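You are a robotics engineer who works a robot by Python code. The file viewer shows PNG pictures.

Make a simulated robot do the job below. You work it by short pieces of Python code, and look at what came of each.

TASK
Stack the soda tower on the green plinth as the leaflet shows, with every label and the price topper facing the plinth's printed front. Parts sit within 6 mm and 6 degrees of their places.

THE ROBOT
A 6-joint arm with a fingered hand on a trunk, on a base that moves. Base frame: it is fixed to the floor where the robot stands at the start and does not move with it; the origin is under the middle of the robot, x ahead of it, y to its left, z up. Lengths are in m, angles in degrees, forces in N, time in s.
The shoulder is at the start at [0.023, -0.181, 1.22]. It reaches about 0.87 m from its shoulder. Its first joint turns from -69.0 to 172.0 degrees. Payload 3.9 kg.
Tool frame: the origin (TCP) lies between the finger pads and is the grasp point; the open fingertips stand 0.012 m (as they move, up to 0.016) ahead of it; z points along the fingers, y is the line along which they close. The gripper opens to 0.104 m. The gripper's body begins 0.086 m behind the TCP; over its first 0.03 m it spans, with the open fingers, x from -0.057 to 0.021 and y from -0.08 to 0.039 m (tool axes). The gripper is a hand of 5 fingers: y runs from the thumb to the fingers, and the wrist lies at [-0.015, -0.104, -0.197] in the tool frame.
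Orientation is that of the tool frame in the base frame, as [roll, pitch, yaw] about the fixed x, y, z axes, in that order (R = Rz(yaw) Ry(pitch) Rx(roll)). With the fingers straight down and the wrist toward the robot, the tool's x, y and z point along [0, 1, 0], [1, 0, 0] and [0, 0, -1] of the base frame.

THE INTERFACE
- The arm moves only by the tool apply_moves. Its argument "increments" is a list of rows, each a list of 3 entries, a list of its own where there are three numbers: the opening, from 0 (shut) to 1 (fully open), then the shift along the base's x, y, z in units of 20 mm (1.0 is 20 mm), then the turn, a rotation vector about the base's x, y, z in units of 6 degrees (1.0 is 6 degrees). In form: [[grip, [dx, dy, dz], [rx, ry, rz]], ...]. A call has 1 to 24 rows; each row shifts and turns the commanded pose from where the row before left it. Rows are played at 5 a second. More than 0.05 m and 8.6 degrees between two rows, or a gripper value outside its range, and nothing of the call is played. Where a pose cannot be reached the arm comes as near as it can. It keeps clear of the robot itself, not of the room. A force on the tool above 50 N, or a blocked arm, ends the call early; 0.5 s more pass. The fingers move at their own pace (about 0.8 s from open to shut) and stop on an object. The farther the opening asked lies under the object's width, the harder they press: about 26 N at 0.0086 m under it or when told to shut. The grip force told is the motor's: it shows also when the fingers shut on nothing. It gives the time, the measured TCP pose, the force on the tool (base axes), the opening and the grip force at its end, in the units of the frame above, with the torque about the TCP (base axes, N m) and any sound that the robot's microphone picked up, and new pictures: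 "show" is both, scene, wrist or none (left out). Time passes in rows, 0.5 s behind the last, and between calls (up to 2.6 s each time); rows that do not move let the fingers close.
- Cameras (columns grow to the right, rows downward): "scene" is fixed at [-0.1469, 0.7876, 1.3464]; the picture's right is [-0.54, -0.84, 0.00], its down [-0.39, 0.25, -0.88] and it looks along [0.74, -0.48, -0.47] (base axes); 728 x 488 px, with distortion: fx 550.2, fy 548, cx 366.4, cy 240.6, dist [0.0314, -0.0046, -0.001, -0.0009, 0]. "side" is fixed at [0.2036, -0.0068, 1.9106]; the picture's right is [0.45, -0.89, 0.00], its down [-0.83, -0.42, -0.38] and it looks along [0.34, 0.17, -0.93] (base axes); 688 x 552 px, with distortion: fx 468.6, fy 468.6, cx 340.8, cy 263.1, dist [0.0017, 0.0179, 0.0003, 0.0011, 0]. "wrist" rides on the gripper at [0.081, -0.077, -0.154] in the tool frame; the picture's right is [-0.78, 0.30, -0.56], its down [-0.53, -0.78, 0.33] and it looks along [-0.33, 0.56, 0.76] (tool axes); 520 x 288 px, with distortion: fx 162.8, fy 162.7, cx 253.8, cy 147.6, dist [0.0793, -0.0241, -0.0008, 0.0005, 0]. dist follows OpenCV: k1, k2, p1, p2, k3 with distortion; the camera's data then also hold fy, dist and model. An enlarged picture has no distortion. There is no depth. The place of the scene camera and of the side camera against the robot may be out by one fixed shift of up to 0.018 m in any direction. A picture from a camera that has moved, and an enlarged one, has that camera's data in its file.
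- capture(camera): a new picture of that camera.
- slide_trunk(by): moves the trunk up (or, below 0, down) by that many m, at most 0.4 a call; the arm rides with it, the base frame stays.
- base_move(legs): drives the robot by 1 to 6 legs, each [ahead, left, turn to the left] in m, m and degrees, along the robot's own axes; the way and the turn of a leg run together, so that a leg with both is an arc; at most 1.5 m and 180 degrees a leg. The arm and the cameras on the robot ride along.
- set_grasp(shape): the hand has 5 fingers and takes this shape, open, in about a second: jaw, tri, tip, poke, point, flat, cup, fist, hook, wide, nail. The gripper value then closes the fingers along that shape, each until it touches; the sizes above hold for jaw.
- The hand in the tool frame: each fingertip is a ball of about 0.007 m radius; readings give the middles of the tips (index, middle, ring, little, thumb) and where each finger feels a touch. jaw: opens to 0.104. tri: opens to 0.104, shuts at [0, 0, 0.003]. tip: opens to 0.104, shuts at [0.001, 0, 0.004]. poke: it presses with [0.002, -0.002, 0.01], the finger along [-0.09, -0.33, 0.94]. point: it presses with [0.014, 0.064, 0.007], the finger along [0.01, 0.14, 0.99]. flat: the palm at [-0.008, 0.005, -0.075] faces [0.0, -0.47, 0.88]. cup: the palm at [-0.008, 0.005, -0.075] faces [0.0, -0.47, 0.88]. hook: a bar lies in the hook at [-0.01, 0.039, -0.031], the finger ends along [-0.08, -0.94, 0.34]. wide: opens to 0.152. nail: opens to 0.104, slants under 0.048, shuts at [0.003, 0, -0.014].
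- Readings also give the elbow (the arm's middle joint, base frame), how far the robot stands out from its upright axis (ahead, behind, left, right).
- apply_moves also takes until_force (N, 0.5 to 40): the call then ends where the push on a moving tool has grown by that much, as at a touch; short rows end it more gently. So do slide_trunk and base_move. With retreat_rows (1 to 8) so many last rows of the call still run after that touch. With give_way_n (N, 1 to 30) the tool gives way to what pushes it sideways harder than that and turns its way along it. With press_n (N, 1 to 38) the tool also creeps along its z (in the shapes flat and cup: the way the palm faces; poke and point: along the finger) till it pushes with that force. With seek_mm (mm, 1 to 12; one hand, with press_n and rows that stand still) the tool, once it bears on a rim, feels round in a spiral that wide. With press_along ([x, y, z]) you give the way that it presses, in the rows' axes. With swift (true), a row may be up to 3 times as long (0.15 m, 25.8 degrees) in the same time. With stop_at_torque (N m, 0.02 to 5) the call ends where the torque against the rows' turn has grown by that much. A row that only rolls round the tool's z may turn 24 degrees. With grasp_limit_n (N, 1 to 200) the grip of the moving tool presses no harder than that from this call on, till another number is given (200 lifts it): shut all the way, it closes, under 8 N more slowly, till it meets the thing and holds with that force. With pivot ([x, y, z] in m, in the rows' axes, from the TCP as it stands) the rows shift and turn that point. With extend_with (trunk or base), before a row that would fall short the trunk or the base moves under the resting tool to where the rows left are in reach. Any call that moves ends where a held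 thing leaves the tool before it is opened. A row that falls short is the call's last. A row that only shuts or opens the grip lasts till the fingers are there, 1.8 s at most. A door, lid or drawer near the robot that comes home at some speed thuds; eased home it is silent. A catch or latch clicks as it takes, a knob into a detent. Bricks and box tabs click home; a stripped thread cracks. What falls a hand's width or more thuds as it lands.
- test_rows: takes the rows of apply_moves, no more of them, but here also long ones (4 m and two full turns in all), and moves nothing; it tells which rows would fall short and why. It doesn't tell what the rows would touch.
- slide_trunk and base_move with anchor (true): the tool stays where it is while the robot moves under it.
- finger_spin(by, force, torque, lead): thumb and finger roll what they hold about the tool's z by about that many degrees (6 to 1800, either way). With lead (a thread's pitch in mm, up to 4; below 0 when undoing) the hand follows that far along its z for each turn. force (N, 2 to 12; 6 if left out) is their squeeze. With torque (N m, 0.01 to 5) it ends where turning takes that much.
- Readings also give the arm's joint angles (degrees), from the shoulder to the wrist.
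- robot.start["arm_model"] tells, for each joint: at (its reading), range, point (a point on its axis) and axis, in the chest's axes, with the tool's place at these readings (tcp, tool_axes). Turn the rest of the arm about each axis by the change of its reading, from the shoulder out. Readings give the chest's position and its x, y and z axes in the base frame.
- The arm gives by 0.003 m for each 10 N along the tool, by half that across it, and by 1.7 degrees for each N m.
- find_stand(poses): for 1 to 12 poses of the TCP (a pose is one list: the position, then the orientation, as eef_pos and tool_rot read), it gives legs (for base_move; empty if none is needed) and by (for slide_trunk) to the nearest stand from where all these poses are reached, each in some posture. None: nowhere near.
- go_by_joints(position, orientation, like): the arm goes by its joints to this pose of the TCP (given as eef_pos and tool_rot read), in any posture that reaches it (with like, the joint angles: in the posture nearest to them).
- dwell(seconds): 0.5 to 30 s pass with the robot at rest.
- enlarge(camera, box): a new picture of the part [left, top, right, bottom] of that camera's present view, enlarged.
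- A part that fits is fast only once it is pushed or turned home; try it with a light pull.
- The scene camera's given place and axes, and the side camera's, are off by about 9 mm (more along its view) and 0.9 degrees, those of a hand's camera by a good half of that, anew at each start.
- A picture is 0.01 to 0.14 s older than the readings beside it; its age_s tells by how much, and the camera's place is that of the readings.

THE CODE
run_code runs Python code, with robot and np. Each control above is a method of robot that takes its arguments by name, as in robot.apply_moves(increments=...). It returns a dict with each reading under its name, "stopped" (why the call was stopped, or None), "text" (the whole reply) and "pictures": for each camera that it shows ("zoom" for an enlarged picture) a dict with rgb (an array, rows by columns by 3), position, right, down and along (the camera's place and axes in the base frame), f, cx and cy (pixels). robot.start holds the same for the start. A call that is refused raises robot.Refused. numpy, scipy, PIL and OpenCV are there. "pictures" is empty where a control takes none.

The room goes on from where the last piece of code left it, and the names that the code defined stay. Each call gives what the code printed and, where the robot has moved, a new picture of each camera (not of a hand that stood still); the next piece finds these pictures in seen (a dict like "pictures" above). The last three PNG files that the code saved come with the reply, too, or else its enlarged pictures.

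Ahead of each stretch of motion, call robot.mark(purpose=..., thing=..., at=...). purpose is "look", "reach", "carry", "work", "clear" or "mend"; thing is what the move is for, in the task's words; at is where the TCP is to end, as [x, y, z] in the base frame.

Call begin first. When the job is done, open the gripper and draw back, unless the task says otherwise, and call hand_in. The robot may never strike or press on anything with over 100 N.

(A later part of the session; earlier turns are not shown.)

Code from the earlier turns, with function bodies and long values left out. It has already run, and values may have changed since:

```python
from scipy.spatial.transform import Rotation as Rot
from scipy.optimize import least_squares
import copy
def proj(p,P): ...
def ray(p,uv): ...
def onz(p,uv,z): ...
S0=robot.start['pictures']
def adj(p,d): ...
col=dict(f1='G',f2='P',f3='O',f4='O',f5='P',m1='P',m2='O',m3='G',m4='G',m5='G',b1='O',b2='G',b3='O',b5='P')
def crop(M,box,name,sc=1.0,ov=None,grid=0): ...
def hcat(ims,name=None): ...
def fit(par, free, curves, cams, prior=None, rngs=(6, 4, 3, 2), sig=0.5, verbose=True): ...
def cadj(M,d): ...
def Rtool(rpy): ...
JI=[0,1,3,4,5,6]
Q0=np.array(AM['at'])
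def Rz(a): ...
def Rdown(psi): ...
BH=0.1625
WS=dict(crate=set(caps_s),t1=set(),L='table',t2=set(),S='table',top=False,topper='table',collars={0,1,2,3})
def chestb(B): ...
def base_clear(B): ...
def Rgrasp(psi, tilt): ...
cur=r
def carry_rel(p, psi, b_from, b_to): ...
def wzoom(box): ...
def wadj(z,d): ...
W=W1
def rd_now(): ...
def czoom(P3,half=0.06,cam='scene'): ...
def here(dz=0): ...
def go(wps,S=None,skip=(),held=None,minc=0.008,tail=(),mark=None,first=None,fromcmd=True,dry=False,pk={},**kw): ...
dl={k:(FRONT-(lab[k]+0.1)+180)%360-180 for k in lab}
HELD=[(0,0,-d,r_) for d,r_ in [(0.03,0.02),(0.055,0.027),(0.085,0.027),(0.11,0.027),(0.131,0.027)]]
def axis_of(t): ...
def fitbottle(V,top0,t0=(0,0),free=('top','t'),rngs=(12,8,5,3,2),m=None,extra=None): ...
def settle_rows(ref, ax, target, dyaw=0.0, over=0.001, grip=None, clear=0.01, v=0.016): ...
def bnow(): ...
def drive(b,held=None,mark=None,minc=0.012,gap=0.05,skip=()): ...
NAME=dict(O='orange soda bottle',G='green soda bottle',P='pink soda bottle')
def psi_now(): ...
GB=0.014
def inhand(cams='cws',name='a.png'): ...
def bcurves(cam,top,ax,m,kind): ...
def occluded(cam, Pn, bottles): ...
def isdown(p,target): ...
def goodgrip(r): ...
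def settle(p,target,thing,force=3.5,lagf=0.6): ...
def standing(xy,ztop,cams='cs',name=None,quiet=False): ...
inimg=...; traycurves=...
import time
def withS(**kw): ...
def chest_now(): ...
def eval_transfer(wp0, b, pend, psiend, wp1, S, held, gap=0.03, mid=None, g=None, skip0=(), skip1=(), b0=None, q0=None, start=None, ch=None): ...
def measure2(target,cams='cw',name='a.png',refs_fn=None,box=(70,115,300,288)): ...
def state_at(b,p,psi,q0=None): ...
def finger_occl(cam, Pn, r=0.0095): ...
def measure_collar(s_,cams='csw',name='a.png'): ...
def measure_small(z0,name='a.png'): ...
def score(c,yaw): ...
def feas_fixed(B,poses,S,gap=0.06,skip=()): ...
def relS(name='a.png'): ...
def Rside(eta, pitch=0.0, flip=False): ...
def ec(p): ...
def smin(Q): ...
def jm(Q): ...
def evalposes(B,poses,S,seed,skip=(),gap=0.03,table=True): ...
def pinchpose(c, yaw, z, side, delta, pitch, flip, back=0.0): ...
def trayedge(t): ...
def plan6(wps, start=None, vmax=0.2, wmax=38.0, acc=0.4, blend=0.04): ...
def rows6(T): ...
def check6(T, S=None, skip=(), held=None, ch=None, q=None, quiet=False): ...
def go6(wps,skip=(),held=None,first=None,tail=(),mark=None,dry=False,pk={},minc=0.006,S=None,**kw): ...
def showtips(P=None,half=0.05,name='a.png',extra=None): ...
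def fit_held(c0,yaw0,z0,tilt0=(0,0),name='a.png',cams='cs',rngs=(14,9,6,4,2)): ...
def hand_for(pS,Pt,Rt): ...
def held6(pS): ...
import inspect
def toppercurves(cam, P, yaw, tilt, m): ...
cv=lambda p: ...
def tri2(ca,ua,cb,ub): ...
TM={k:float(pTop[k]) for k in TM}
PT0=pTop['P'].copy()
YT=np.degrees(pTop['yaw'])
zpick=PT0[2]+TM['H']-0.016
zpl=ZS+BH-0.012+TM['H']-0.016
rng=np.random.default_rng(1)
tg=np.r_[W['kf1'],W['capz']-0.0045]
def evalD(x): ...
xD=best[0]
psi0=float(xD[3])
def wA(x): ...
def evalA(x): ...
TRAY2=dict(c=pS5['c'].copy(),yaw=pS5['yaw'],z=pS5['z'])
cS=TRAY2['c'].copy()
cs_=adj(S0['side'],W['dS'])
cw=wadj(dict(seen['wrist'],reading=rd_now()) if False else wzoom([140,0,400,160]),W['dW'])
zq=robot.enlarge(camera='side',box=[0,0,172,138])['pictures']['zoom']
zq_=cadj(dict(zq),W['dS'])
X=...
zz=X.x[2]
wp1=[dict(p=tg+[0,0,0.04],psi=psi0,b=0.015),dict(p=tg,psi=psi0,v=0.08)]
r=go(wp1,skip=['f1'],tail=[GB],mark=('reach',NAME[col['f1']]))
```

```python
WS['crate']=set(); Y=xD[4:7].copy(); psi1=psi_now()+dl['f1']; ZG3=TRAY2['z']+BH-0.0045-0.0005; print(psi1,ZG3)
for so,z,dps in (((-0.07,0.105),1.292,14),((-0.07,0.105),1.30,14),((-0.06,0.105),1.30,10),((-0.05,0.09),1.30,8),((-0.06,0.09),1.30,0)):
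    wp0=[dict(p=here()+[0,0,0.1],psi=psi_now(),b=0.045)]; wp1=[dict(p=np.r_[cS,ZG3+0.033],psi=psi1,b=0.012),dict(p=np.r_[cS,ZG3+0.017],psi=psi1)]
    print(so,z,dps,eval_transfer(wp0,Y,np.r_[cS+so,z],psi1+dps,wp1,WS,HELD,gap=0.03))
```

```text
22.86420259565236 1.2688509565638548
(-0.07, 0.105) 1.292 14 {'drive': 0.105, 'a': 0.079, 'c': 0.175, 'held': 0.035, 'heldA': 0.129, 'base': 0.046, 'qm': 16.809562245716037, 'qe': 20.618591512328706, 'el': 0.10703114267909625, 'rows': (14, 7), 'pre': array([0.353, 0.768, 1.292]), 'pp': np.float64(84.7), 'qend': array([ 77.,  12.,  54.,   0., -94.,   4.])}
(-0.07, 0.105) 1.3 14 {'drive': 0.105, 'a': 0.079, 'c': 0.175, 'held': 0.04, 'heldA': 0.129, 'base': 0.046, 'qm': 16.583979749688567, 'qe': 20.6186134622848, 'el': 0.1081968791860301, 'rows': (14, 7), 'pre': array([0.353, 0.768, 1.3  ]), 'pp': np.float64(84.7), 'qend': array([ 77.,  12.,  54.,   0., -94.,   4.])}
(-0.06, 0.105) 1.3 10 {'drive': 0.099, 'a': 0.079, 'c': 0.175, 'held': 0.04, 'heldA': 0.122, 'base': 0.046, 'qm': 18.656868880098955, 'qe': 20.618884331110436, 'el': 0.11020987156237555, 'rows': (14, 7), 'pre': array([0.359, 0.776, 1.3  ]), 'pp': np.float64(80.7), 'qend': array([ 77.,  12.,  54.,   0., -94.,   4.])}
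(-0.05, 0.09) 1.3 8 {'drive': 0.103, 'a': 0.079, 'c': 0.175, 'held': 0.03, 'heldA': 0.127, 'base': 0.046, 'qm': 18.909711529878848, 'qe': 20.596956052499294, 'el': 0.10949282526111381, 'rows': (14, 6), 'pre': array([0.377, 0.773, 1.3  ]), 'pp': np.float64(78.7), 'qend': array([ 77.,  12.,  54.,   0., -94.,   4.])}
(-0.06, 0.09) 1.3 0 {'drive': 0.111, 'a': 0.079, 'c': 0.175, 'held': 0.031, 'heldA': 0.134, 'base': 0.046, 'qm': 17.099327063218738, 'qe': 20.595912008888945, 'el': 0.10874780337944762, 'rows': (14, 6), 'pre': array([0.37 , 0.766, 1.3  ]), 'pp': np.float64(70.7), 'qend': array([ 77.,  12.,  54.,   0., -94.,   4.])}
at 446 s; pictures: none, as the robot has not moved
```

```python
pendD=np.r_[cS+[-0.06,0.105],1.30]; pre,pp=carry_rel(pendD,psi1+10,bnow(),Y)
r=go([dict(p=here()+[0,0,0.1],psi=psi_now(),b=0.045),dict(p=pre,psi=pp)],held=HELD,skip=['f1'],mark=('carry',NAME[col['f1']]),pk=dict(acc=0.35))
if goodgrip(r):
    r=drive(Y,held=HELD,mark=('carry',NAME[col['f1']],pendD),minc=0.02,gap=0.03)
print(cur.get('touch'))
```

```text
rows 14 IK True qmargin 19 dq/row 6 qend [79, 0, 55, -2, -96, 3] {'arm': (0.077, 'S', 6, 5), 'tips': (0.118, 'wall', 28, 0), 'held': (0.122, 'wall', 28, 1)}
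t 449.2 tcp [0.3581, 0.777, 1.3005] rot [-179.8, 0.2, 170.9] psi 80.9 F [-0.1, 0.7, -2.5] gap 0.0209 gf 20.9 q [78.5, -0.1, 0.0, 55.4, -2.7, -97.0, 2.9] base [0.0621, 0.117, 85.0] ch [0.0615, 0.0877, 1.3456]  
    ['touch: [[0.0067, 0.015, 0.0033], [-0.0076, 0.0133, 0.0038], -, -, [-0.0005, -0.0145, 0.0024]]', "joints allow a turn about the tool's z of: [60.0, -40.0]"]
   target [ 0.3593  0.7759  1.3    80.6765] err [-0.0012  0.0011  0.0005]
  base leg [ -0.149   0.211 -47.812] tcp end [0.497 0.316 1.302] {'arm': (0.098, 'wall', 0, 36), 'tips': (0.118, 'wall', 0, 0), 'held': (0.044, 'S', 20, 4), 'base': 0.046}
t 452.4 tcp [0.5005, 0.3101, 1.2999] rot [-180.0, 0.5, 122.7] psi 32.7 F [-0.7, -0.5, -2.0] gap 0.0211 gf 20.1 q [78.6, -0.2, 0.0, 55.0, -3.2, -96.7, 2.7] base [-0.1919, 0.0898, 37.1] ch [-0.2113, 0.0705, 1.3455]  
    ['touch: [[0.0074, 0.0141, 0.0038], [-0.0078, 0.0128, 0.0032], -, -, [-0.0014, -0.0138, 0.002]]']
[[0.0074, 0.0141, 0.0038], [-0.0078, 0.0128, 0.0032], None, None, [-0.0014, -0.0138, 0.002]]
at 452 s; pictures: scene, wrist, side
```

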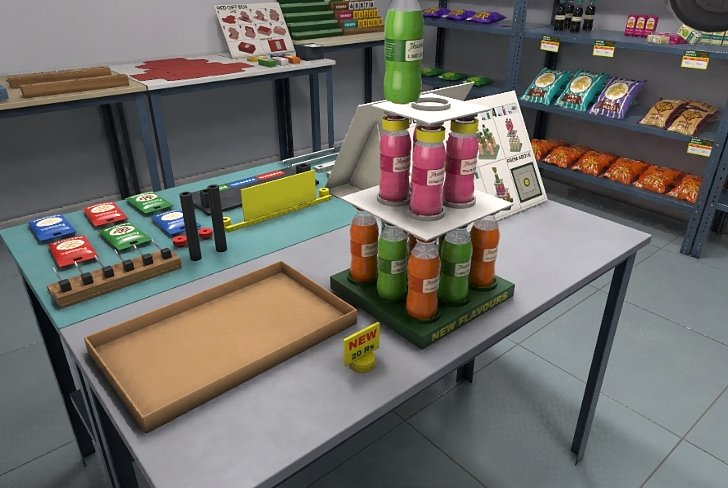

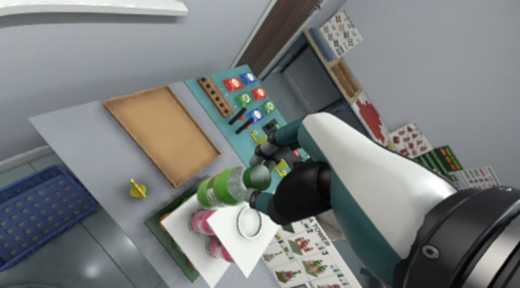

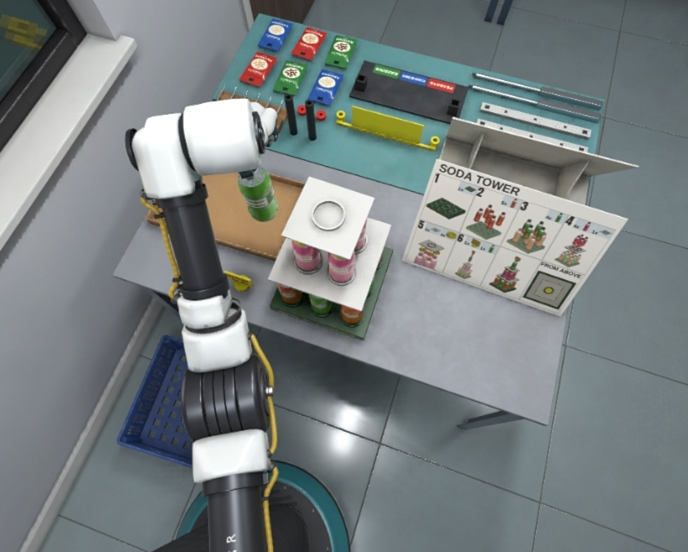

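```python
IHt=inhand('cws'); print(IHt)
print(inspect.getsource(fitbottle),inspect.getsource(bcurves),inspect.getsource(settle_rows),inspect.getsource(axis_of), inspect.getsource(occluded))
```

```text
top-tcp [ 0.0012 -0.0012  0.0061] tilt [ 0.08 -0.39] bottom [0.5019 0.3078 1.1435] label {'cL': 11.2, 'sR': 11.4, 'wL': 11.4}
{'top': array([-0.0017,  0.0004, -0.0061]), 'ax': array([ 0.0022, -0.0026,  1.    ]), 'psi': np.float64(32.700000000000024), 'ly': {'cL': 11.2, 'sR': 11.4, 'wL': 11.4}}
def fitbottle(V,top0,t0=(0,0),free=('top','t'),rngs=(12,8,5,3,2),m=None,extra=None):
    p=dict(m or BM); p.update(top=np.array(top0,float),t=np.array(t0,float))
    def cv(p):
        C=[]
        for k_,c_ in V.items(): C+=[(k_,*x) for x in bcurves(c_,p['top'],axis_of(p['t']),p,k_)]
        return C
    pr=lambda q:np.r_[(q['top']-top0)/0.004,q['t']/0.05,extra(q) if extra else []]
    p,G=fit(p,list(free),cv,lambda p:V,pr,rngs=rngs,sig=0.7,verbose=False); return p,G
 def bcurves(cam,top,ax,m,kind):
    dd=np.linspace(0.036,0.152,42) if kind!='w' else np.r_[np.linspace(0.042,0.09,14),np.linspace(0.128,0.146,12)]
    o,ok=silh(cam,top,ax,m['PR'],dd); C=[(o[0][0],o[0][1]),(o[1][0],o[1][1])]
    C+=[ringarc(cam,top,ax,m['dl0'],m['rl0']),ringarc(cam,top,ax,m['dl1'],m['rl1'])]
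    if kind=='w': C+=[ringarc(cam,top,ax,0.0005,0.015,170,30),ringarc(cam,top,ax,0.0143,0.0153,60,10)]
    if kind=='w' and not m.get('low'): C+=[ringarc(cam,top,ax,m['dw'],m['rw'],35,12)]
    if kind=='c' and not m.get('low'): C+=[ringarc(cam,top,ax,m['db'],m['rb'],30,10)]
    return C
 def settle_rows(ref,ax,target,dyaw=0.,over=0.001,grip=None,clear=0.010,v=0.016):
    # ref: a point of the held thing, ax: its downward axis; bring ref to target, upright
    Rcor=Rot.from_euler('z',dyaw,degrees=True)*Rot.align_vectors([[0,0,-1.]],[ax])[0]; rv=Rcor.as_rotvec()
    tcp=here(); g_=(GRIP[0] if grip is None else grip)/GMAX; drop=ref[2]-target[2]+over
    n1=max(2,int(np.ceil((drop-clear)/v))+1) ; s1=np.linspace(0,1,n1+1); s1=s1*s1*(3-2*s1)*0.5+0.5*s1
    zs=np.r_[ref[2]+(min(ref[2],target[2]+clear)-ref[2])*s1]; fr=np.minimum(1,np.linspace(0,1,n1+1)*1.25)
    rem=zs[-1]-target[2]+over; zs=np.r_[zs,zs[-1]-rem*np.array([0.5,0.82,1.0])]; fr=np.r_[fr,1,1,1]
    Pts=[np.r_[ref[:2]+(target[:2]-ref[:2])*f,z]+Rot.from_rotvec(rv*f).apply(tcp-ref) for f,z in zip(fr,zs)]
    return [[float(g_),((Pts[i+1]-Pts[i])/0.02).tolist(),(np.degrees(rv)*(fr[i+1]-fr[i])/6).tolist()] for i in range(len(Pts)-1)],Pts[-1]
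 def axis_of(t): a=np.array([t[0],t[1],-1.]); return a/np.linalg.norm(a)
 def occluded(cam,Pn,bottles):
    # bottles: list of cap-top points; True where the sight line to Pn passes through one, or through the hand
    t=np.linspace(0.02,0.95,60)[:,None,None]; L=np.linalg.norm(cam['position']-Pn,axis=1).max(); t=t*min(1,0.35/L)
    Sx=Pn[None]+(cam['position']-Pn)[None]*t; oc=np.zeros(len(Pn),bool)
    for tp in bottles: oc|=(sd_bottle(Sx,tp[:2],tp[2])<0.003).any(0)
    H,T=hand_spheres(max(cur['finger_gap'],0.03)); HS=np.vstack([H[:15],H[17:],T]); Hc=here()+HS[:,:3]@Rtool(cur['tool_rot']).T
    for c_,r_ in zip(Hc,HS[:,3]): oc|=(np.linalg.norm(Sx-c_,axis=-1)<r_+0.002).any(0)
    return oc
at 452 s; pictures: a.png
```

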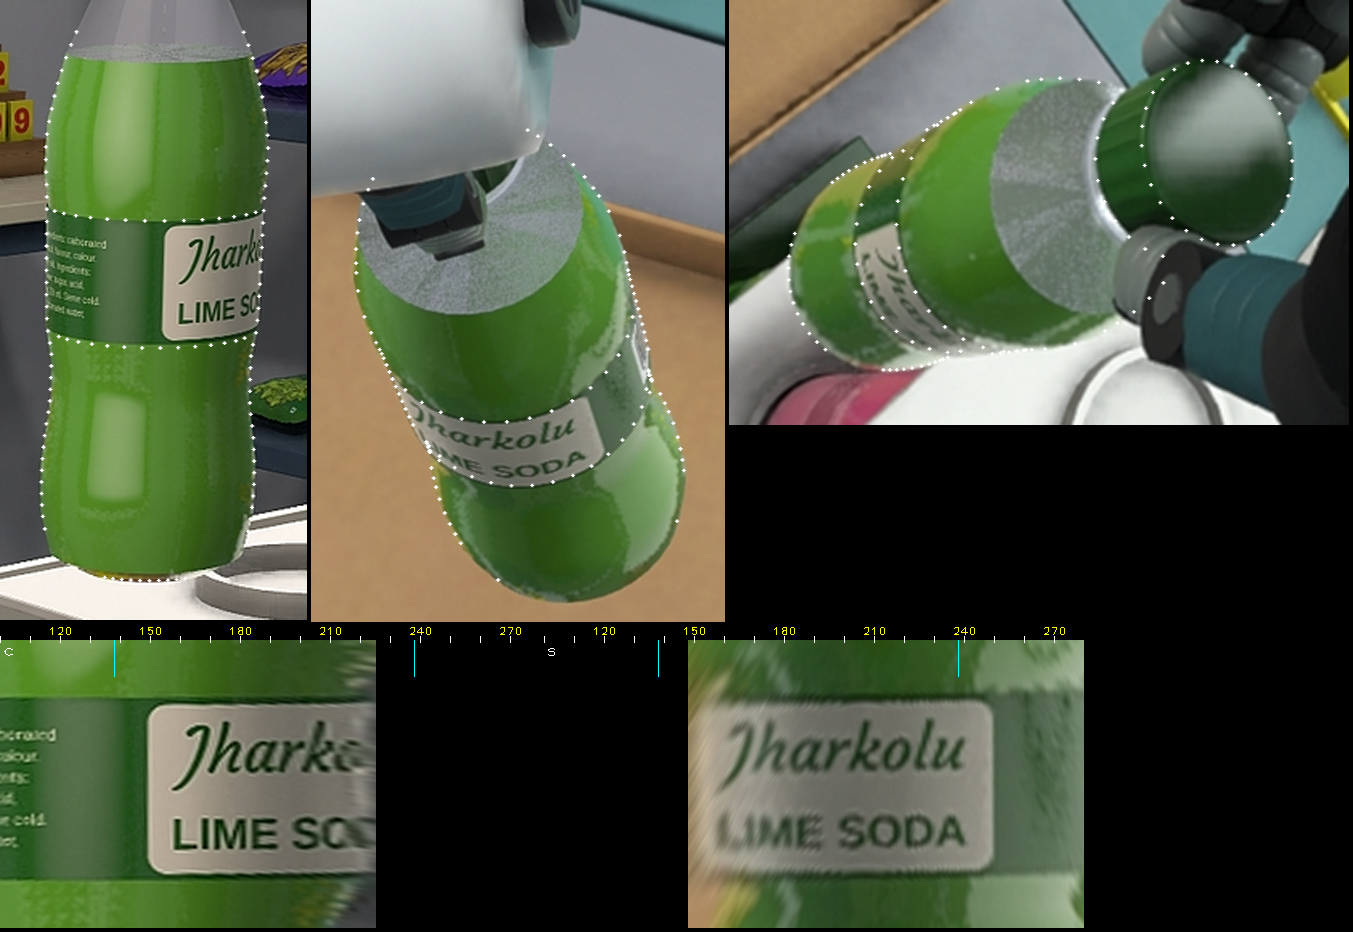

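```python
psi1=psi_now()-11.3; off=(Rz(-11.3)@[0.0014,-0.0023,0])[:2]; target=np.r_[cS,TRAY2['z']-0.0003]
zh=TRAY2['z']+0.1564+0.017
r=go([dict(p=np.r_[cS-off,1.297],psi=psi1,b=0.012),dict(p=np.r_[cS-off,zh],psi=psi1)],held=HELD,skip=['S'],mark=('carry',NAME[col['f1']]),pk=dict(acc=0.35))
refS=lambda cam:traycurves(cam,TRAY2['c'],TRAY2['yaw'],TRAY2['z'],W['Sa'],[(0,0)])
p=measure2(target,'csw',refs_fn=refS,box=(120,140,300,288))
```

```text
rows 6 IK True qmargin 19 dq/row 3 qend [77, 11, 54, -1, -94, 5] {'arm': (0.185, ('t2', 1, 1), 12, 37), 'tips': (0.167, ('t2', 1, 1), 12, 0), 'held': (0.032, ('t2', 1, 1), 12, 4)}
t 454.0 tcp [0.5615, 0.2089, 1.2837] rot [-179.8, 0.3, 111.5] psi 21.5 F [0.4, 0.3, -2.3] gap 0.0211 gf 20.8 q [77.1, 10.3, 0.0, 54.3, -1.7, -94.6, 5.2] base [-0.1919, 0.0898, 37.1] ch [-0.2108, 0.0713, 1.3463]  
    ['touch: [[0.0078, 0.0147, 0.0043], [-0.0075, 0.013, 0.0045], -, -, [-0.0012, -0.0145, 0.0017]]', "joints allow a turn about the tool's z of: [50.0, -40.0]"]
   target [ 0.5599  0.2094  1.2848 21.4   ] err [ 0.0016 -0.0005 -0.0011]
   o [ 2.1  0.7 -0.7] [-0.04 -0.01  0.18] cmd-meas [-1.7  0.6  1.1] tilt [-0.13 -0.32] top-target [1.3 1.8] bottom-target [ 0.9  0.9 16.8] label {'cL': -0.1, 'sR': 1.2, 'wL': 0.4}
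at 454 s; pictures: scene, wrist, side, a.png
```

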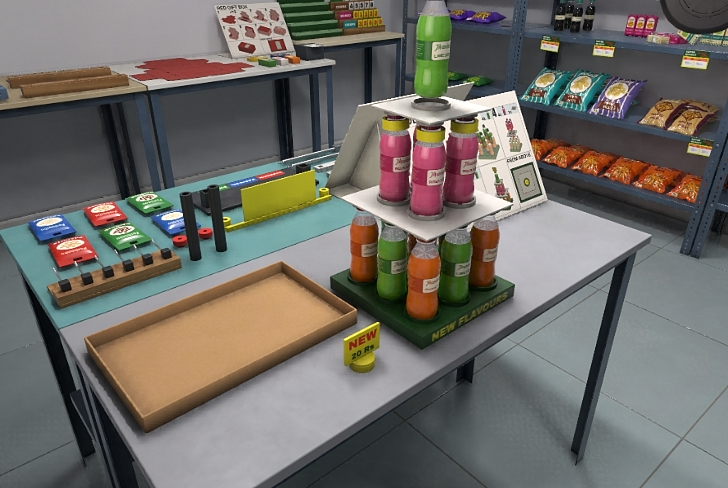

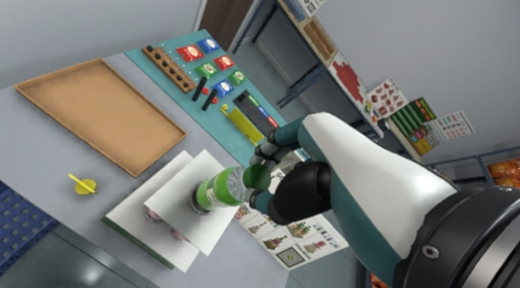

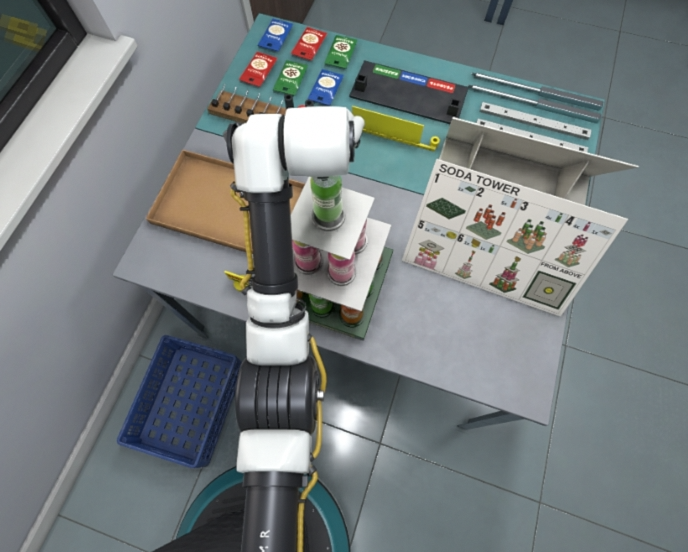

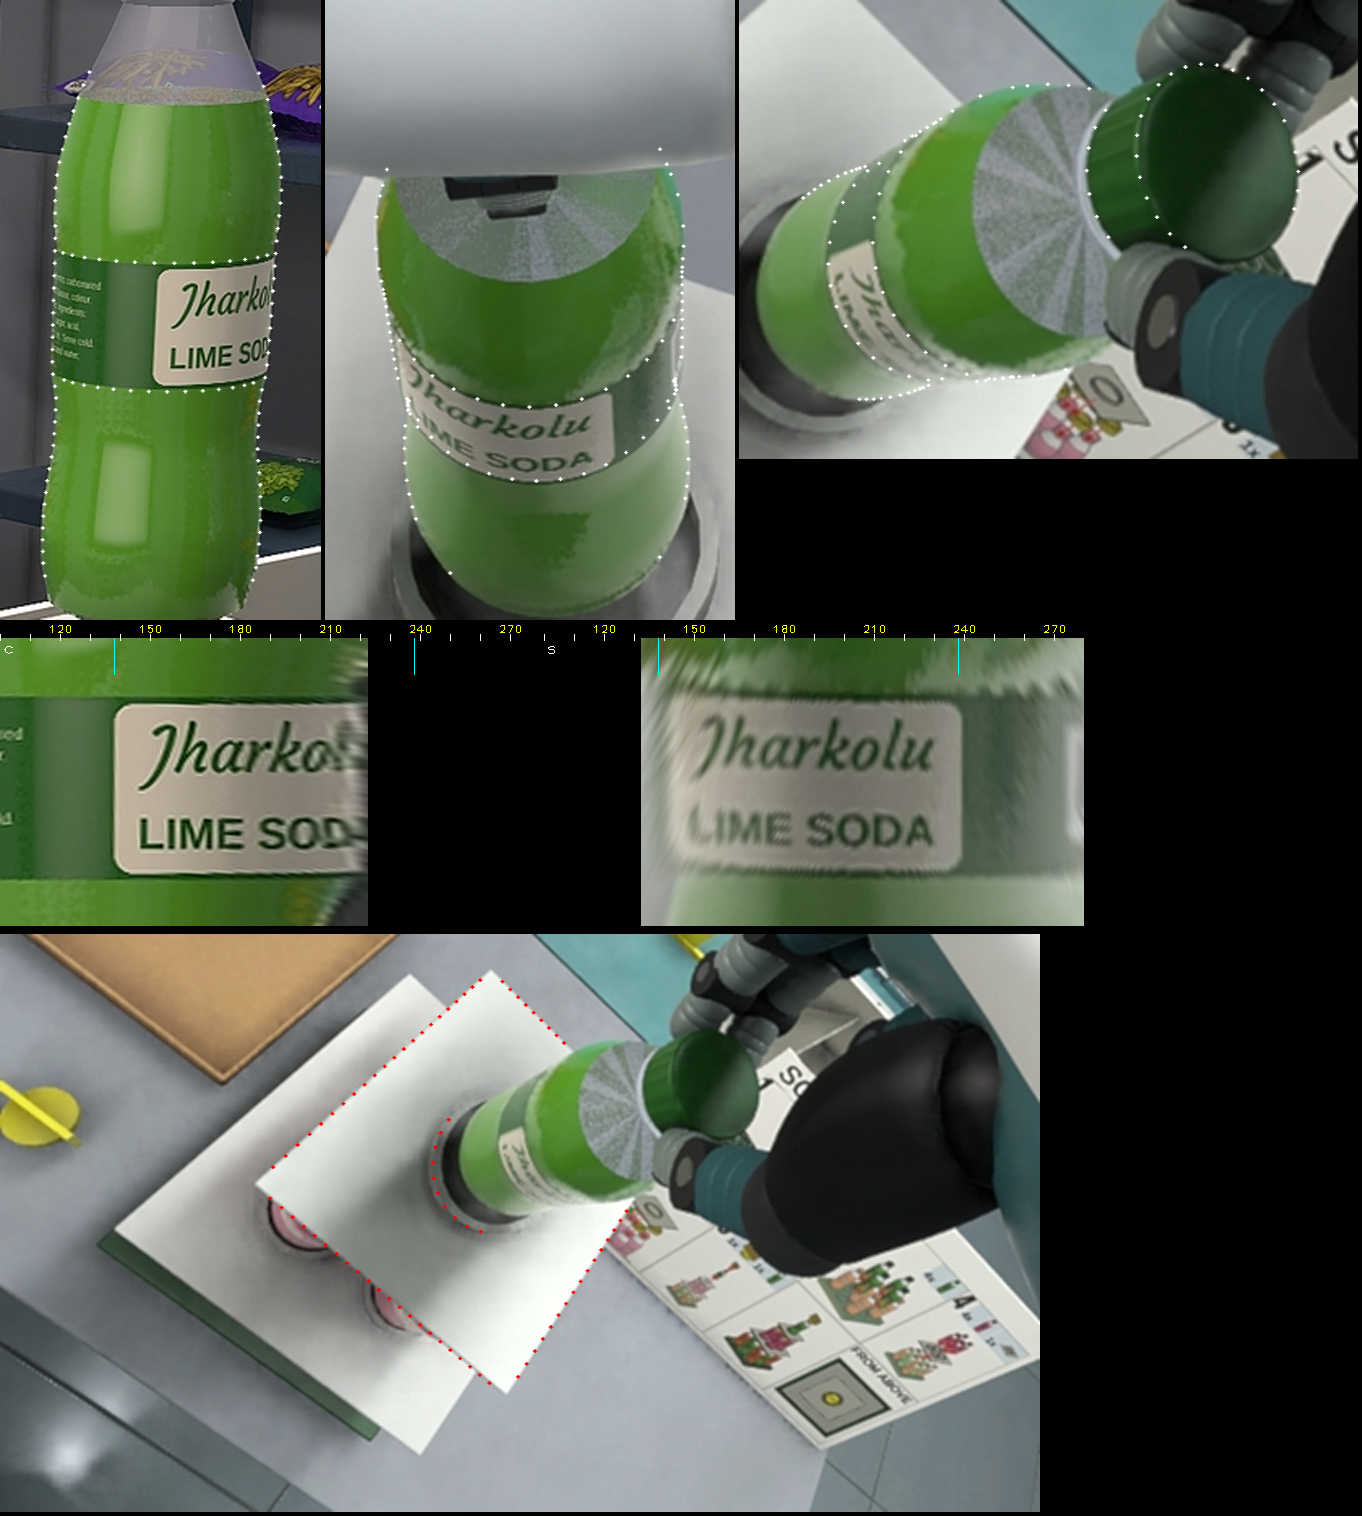

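```python
target=np.r_[0.5605,0.2068,TRAY2['z']-0.0003]
r=settle(p,target,NAME[col['f1']],lagf=0.4)
p=measure2(target,'csw',refs_fn=refS,box=(120,140,300,288)); print(isdown(p,target))
```

```text
settled: tcp [0.5587, 0.2067, 1.2675] aim [0.5606 0.2068 1.2654] F [-0.6, -0.8, -1.4] no stop
   o [ 1.7 -1.  -0.8] [-0.03 -0.01  0.09] cmd-meas [ 0.1  0.6 -0.6] tilt [0.1  0.12] top-target [ 0.2 -0.8] bottom-target [ 0.5 -0.5  0.1] label {'cL': -0.6, 'sR': 0.4, 'wL': -0.1}
True
at 456 s; pictures: scene, wrist, side, a.png
```

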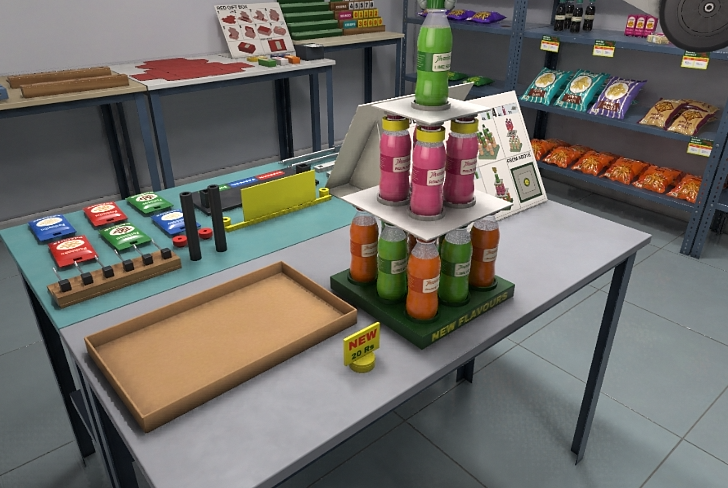

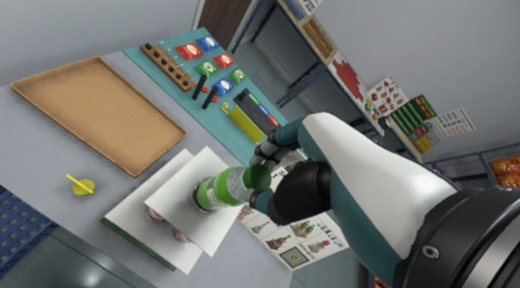

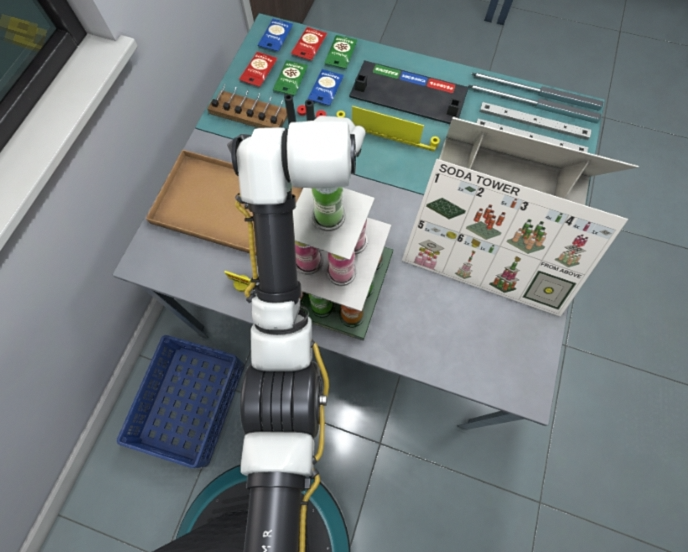

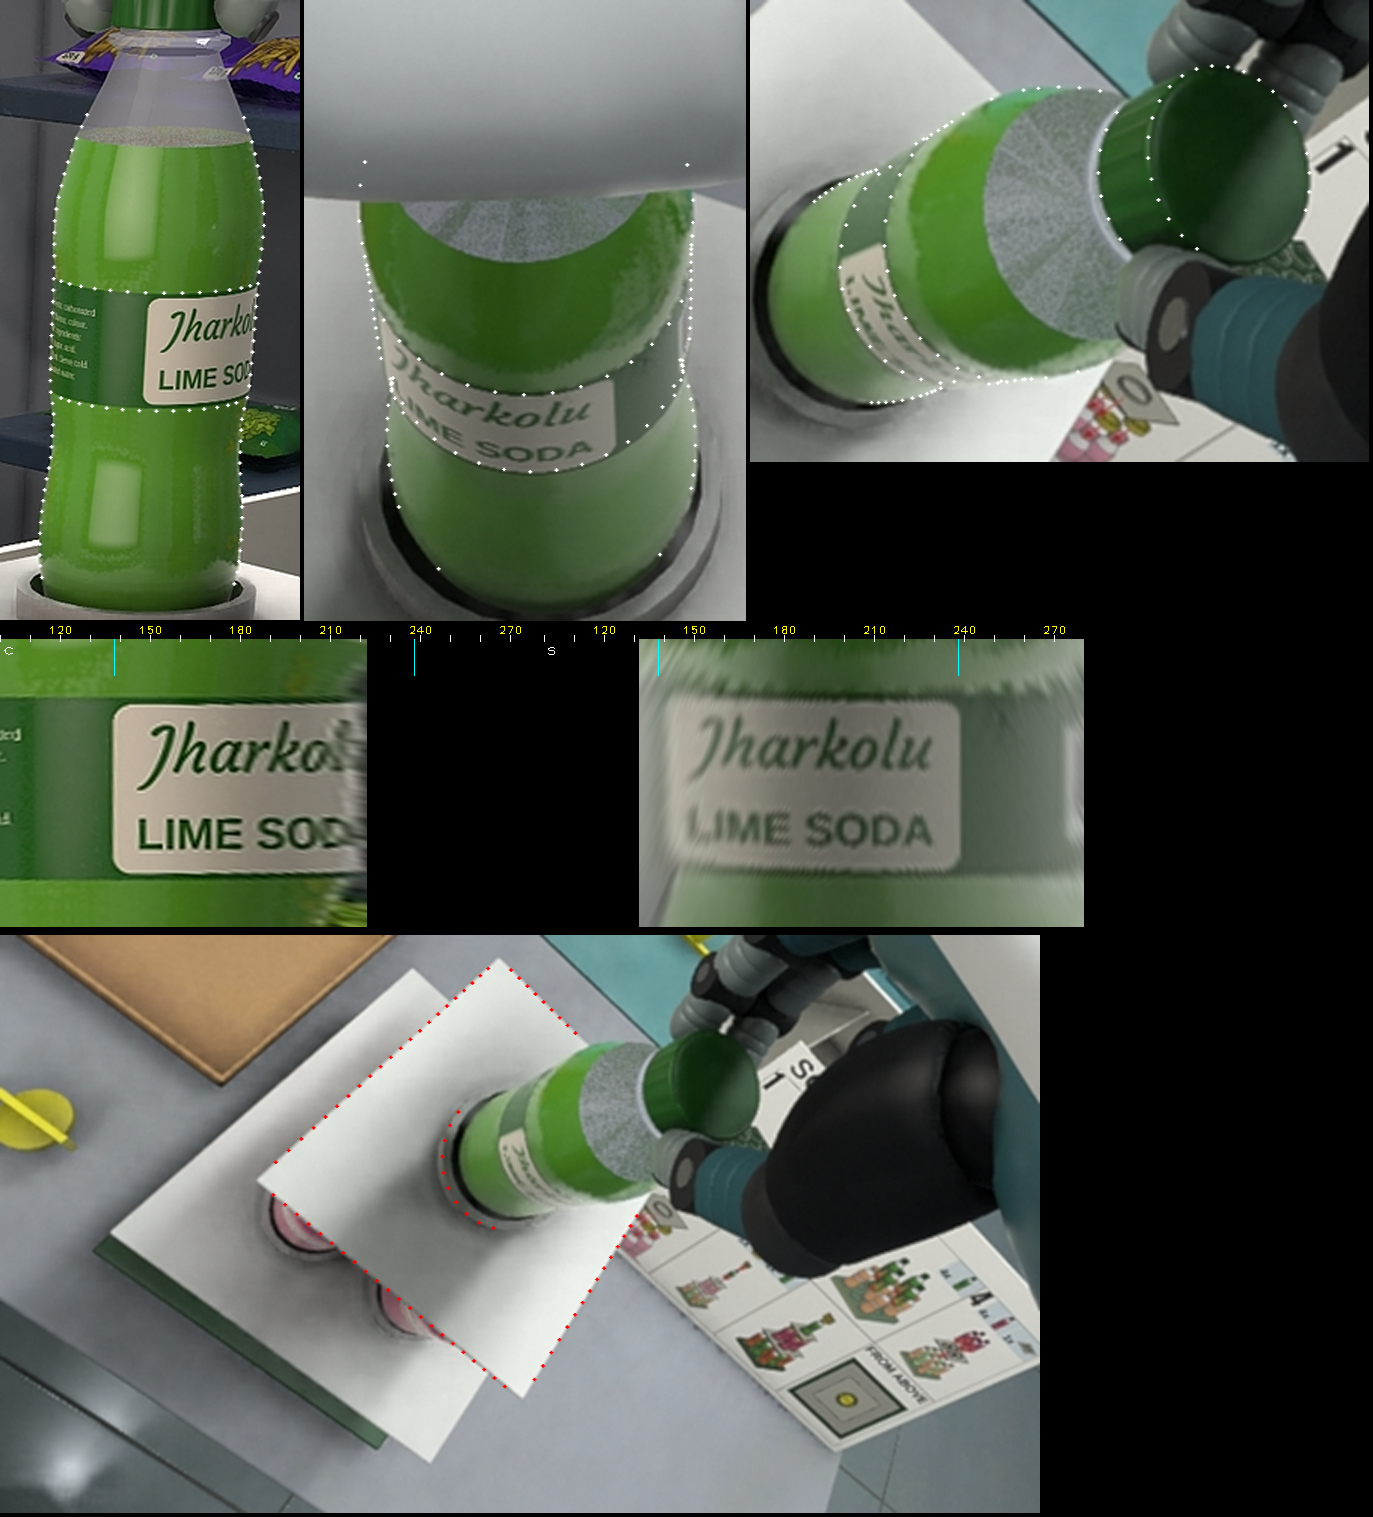

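```python
TOPB=p['top'].copy(); print(TOPB,bnow(),cur['trunk travel left (down, up)'],chestb(np.array([list(bnow())[:3]+[0.005]]))[0],cur['chest position'])
b_=list(bnow())[:3]; STT=withS(top=True); qn=np.array(cur['joint angles'])
Bz=np.array([b_+[0.005-d] for d in (0,0.05,0.1,0.15,0.2,0.25,0.3,0.35)])
for tl in (-10,0,10,20):
    R_=Rgrasp(YT,tl)[0]; R2=Rgrasp(8.07,tl)[0]
    s1,Q1=evalposes(Bz,[(np.r_[PT0[:2],zpick],R_)],STT,Q0,gap=0.03,skip=('topper',))
    s2,Q2=evalposes(Bz[:1],[(np.r_[cS,zpl],R2),(np.r_[cS,zpl+0.03],R2)],STT,qn,gap=0.03,skip=('topper',))
    print(tl,s1.round(1),'place',s2.round(1),Q2[-1][0][JI].round(),smin(Q2[-1]).round(3)); print('    ',Q1[0][5][JI].round(),Q1[0][7][JI].round())
```

```text
[0.5607 0.206  1.2736] [-0.1919  0.0898 37.1   ] [-0.449, 0.008] [[-0.2147  0.0641  1.3459]] [-0.2112, 0.0708, 1.3465]
-10 [-50.  -50.  -50.  -50.  -50.    3.7   6.6   6.4] place [14.7] [ 92.   5.  30. -22. -90.  14.] [0.037]
     [ 73. -16.   9. -40. -65.  52.] [ 75. -17.  23. -36. -78.  42.]
0 [-50.  -50.  -50.  -50.    9.    8.3   7.9   7.7] place [19.5] [ 88.   8.  40. -12. -93.  17.] [0.049]
     [ 60. -15.  36. -32. -69.  45.] [ 67. -15.  41. -30. -81.  39.]
10 [-50.  -50.  -50.   11.3  10.5  10.    9.6   9.4] place [20.3] [ 85.  11.  48.  -2. -95.  21.] [0.058]
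     [ 54. -13.  48. -24. -69.  43.] [ 62. -14.  53. -23. -81.  39.]
20 [-50.  -50.   11.5  11.5  11.5  11.5  11.5  11.5] place [19.5] [ 81.  15.  55.   9. -95.  26.] [0.065]
     [ 50. -11.  58. -15. -67.  43.] [ 57. -11.  63. -15. -79.  41.]
at 456 s; pictures: none, as the robot has not moved
```

```python
tgT=np.r_[PT0[:2],zpick]; HT=[(0,0,-0.04,0.023),(0,0,-0.005,0.037)]
hnow=here(); psn=psi_now(); b0_=np.array(bnow()[:3]); ch_=chest_now()
def evalT(x):
    bT=x[0:3]; so=x[3:5]; z=x[5]; dps=x[6]; Y2=x[7:10]; so2=x[10:12]; z2_=x[12]; dps2=x[13]
    if base_clear(np.array([bT,Y2])).min()<0.035: return None
    e=eval_transfer([dict(p=hnow+[0,0,0.04],psi=psn,b=0.012)],bT,np.r_[tgT[:2]+so,z],YT+dps,[dict(p=tgT+[0,0,0.06],psi=YT,b=0.025),dict(p=tgT,psi=YT,v=0.08)],STT,None,gap=0.046,g=0.046,skip0=('top',),skip1=('topper',),b0=b0_,q0=qn,start=dict(p=hnow,psi=psn,g=0.046),ch=ch_)
    if not e: return None
    ch,q,ok=state_at(bT,tgT,YT)
    if not ok: return None
    S3=withS(top=True,topper='held')
    f=eval_transfer([dict(p=tgT+[0,0,0.08],psi=YT,b=0.04)],Y2,np.r_[cS+so2,z2_],8+dps2,[dict(p=np.r_[cS,zpl+0.03],psi=8,b=0.01),dict(p=np.r_[cS,zpl+0.02],psi=8)],S3,HT,gap=0.03,g=0.,b0=bT,q0=q,start=dict(p=tgT,psi=YT,g=0.),ch=ch,skip1=('top',))
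    if not f: return None
    s=min(e['drive']*350,e['c']*350,e['qm']*1.2,e['qe'],10+e['el']*600,f['drive']*350,f['a']*350,f['held']*500,f['heldA']*350,f['qm']*1.2,f['qe']*1.1,10+f['el']*600,21)
    return dict(s=s-0.12*(sum(e['rows'])+sum(f['rows']))-6*(np.linalg.norm(bT[:2]-b0_[:2])+np.linalg.norm(bT[:2]-Y2[:2]))-0.02*(abs(bT[2]-b0_[2])+abs(bT[2]-Y2[2])),e=e,f=f)
x0=np.array([-0.15,0.11,58,0.02,0.05,1.31,25,-0.17,0.09,36,-0.05,0.09,1.34,5]); sg=np.array([0.03,0.02,5,0.04,0.04,0.02,10,0.015,0.015,4,0.03,0.03,0.008,8])
t0=time.time(); best=None
for it in range(1500):
    x=(x0 if best is None else best[0])+sg*rng.normal(size=14)*(rng.random(14)<0.5)*(1 if it<600 else 0.5 if it<1100 else 0.25)*(it>0); x[12]=np.clip(x[12],zpl+0.028,zpl+0.05); x[7]=max(x[7],-0.2); x[0]=max(x[0],-0.2); x[5]=max(x[5],1.305)
    e=evalT(x)
    if e and (best is None or e['s']>best[1]['s']): best=(x,e)
    if time.time()-t0>150: break
print(it,time.time()-t0,best[0].round(3),best[1]); xT=best[0]
```

```text
1499 135.5273721218109 [-0.139  0.109 55.154  0.057  0.097  1.316 29.546 -0.2    0.096 43.559 -0.03   0.066  1.342 15.662] {'s': np.float64(11.721016787762068), 'e': {'drive': 0.057, 'a': 0.157, 'c': 0.053, 'held': 1, 'heldA': 1, 'base': 0.038, 'qm': 19.041933633554216, 'qe': 19.041933633554216, 'el': 0.03397260556809109, 'rows': (6, 18), 'pre': array([0.54 , 0.272, 1.316]), 'pp': np.float64(19.2), 'qend': array([ 32.,   0.,  41., -34., -51.,  64.])}, 'f': {'drive': 0.074, 'a': 0.053, 'c': 0.221, 'held': 0.04, 'heldA': 0.075, 'base': 0.038, 'qm': 15.615784832675445, 'qe': 17.406715824542573, 'el': 0.03502448874364211, 'rows': (17, 5), 'pre': array([0.541, 0.429, 1.342]), 'pp': np.float64(35.3), 'qend': array([ 82.,  16.,  50., -10., -98.,  16.])}}
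at 456 s; pictures: none, as the robot has not moved
```

```python
bT=xT[:3].copy(); pendT=np.r_[tgT[:2]+xT[3:5],xT[5]]; pre,pp=carry_rel(pendT,YT+xT[6],bnow(),bT)
r=go([dict(p=here()+[0,0,0.042],psi=psi_now(),b=0.012),dict(p=pre,psi=pp)],first=0.046,mark=('clear',NAME[col['f1']]),minc=0.005)
WS['top']=True
if r and not r['stopped']: r=drive(bT,mark=('reach','price topper',pendT),minc=0.025,gap=0.046)
TOPB=standing(cS,1.2736,'cs','a.png')
```

```text
rows 7 IK True qmargin 20 dq/row 3 qend [84, 4, 44, -8, -92, 11] {'arm': (0.156, 'S', 0, 40), 'tips': (0.136, 'S', 0, 1)}
t 458.1 tcp [0.5417, 0.2726, 1.3154] rot [-179.7, -0.2, 109.3] psi 19.3 F [-0.6, -0.3, -0.4] gap 0.0478 gf 0.0 q [84.6, 3.2, 0.0, 43.5, -8.1, -92.1, 11.6] base [-0.1919, 0.0898, 37.1] ch [-0.2116, 0.0709, 1.3461]  
    ["joints allow a turn about the tool's z of: [30.0, -40.0]"]
   target [ 0.5401  0.2722  1.3163 19.2405] err [ 0.0016  0.0004 -0.0009]
  base leg [ 0.051 -0.025 18.054] tcp end [0.497 0.512 1.318] {'arm': (0.075, 'top', 0, 40), 'tips': (0.06, 'top', 0, 1), 'base': 0.038}
t 460.1 tcp [0.5051, 0.5051, 1.3154] rot [-179.8, -0.4, 126.9] psi 36.9 F [-0.8, -0.2, -0.4] gap 0.0478 gf 0.1 q [84.6, 3.2, 0.0, 43.7, -8.1, -92.2, 11.6] base [-0.1389, 0.1099, 54.4] ch [-0.149, 0.0845, 1.3457]  
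standing [0.5614 0.2061 1.2734] off mm [ 0.6 -0.7 -0.2] label {'cL': 0.2, 'sR': 0.7}
at 460 s; pictures: scene, wrist, side, a.png
```

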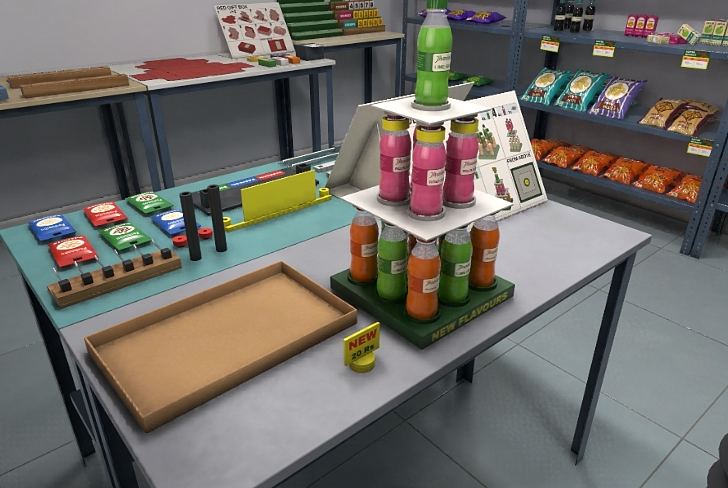

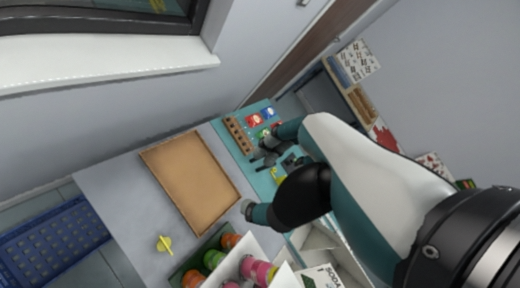

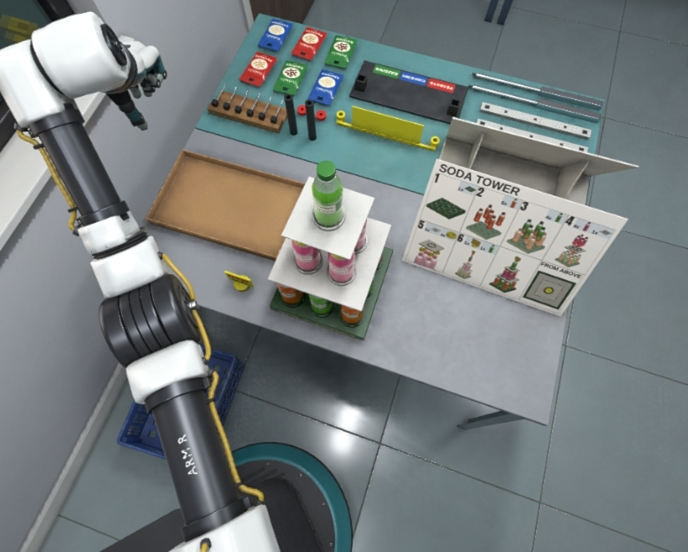

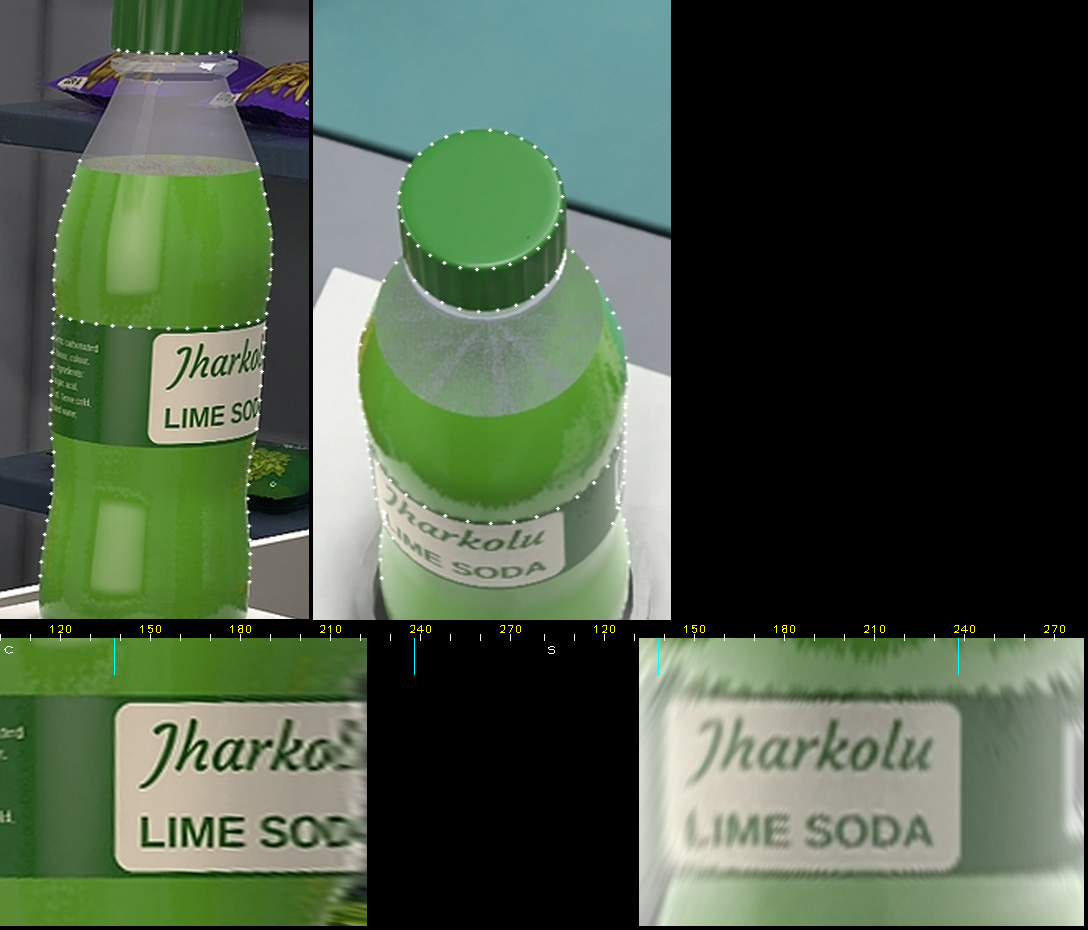

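```python
tgT=np.r_[PT0[:2]+Rdown(YT)[:2,0]*0.001,zpick]
r=go([dict(p=tgT+[0,0,0.07],psi=YT,b=0.03,g=0.034),dict(p=tgT,psi=YT,v=0.08,g=0.03)],skip=['topper'],tail=[0.0],mark=('reach','price topper'),grasp_limit_n=14)
print(cur['fingertips'])
def fit_topper(P0,yaw0,tilt0=(0,0),cams='csw',name='a.png',rngs=(10,7,4,3,2),wbox=(180,130,330,250)):
    V={}
    if 'c' in cams: V['c']=czoom(P0+[0,0,0.035],0.055,'scene')
    if 's' in cams: V['s']=czoom(P0+[0,0,0.035],0.055,'side')
    if 'w' in cams: V['w']=wadj(wzoom(list(wbox)),W['dW'])
    p=dict(P=np.array(P0,float),yaw=yaw0,tilt=np.array(tilt0,float)); p0=copy.deepcopy(p)
    mk={k_:[inimg(c_,x[0])&~finger_occl(c_,x[0]) for x in toppercurves(c_,p['P'],yaw0,p['tilt'],TM)] for k_,c_ in V.items()}
    Lc={k_:[((x[0]-p['P'])@Rt_,x[1]@Rt_) for x in toppercurves(c_,p['P'],yaw0,p['tilt'],TM)] for k_,c_ in V.items() for Rt_ in [Rtop(p)]}
    def cv(p):
        Rm=Rtop(p); return [(k_,p['P']+x[0][m]@Rm.T,x[1][m]@Rm.T) for k_ in V for x,m in zip(Lc[k_],mk[k_]) if m.any()]
    p,G=fit(p,['P','yaw','tilt'],cv,lambda p:V,lambda q:np.r_[(q['P']-p0['P'])/0.005,(q['yaw']-yaw0)/0.15,(q['tilt']-p0['tilt'])/0.1],rngs=rngs,sig=0.7,verbose=False)
    if name: hcat([crop(V[k_],[0,0,999,999],None,1.0,[(proj(V[k_],G[k_][0]),(255,0,0))]) for k_ in G],name)
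    p['R']=Rtop(p); print('topper',p['P'].round(4),'yaw',np.degrees(p['yaw']).round(2),'tilt',np.degrees(p['tilt']).round(2),'in tool',((p['P']-here())@Rtool(cur['tool_rot'])*1000).round(1)); return p
Rtop=lambda p:Rot.from_rotvec([p['tilt'][0],p['tilt'][1],0]).as_matrix()@Rz(np.degrees(p['yaw']))
pq=fit_topper(PT0,np.radians(YT),cams='cw')
```

```text
rows 18 IK True qmargin 19 dq/row 7 qend [32, 0, 41, -35, -51, 64] {'arm': (0.053, 'crate', 36, 37), 'tips': (0.061, 'crate', 36, 0)}
t 466.6 tcp [0.4453, 0.4142, 0.7981] rot [-179.7, -0.2, 97.8] psi 7.8 F [-0.4, 0.3, -0.5] gap 0.0024 gf 14.0 q [32.4, -0.2, 0.0, 40.5, -34.3, -51.0, 63.7] base [-0.1389, 0.1098, 54.4] ch [-0.1521, 0.0835, 1.3459]  
    ['touch: [[0.0087, 0.0002, 0.0045], [-0.009, -0.0003, 0.0033], -, -, [-0.0004, -0.0049, 0.0023]]', "joints allow a turn about the tool's z of: [20.0, -80.0]"]
   target [0.444  0.4138 0.7992 7.7477] err [ 0.0013  0.0004 -0.0011]
[[0.0093, 0.0041, 0.0045], [-0.0102, 0.0049, 0.0027], [-0.0243, -0.0054, -0.0656], [-0.0366, -0.0056, -0.0702], [0.0, -0.0103, 0.0018]]
topper [0.4393 0.4135 0.7527] yaw 8.59 tilt [-0.01  2.48] in tool [-0.1 -5.8 45.5]
at 467 s; pictures: scene, wrist, side, a.png
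```

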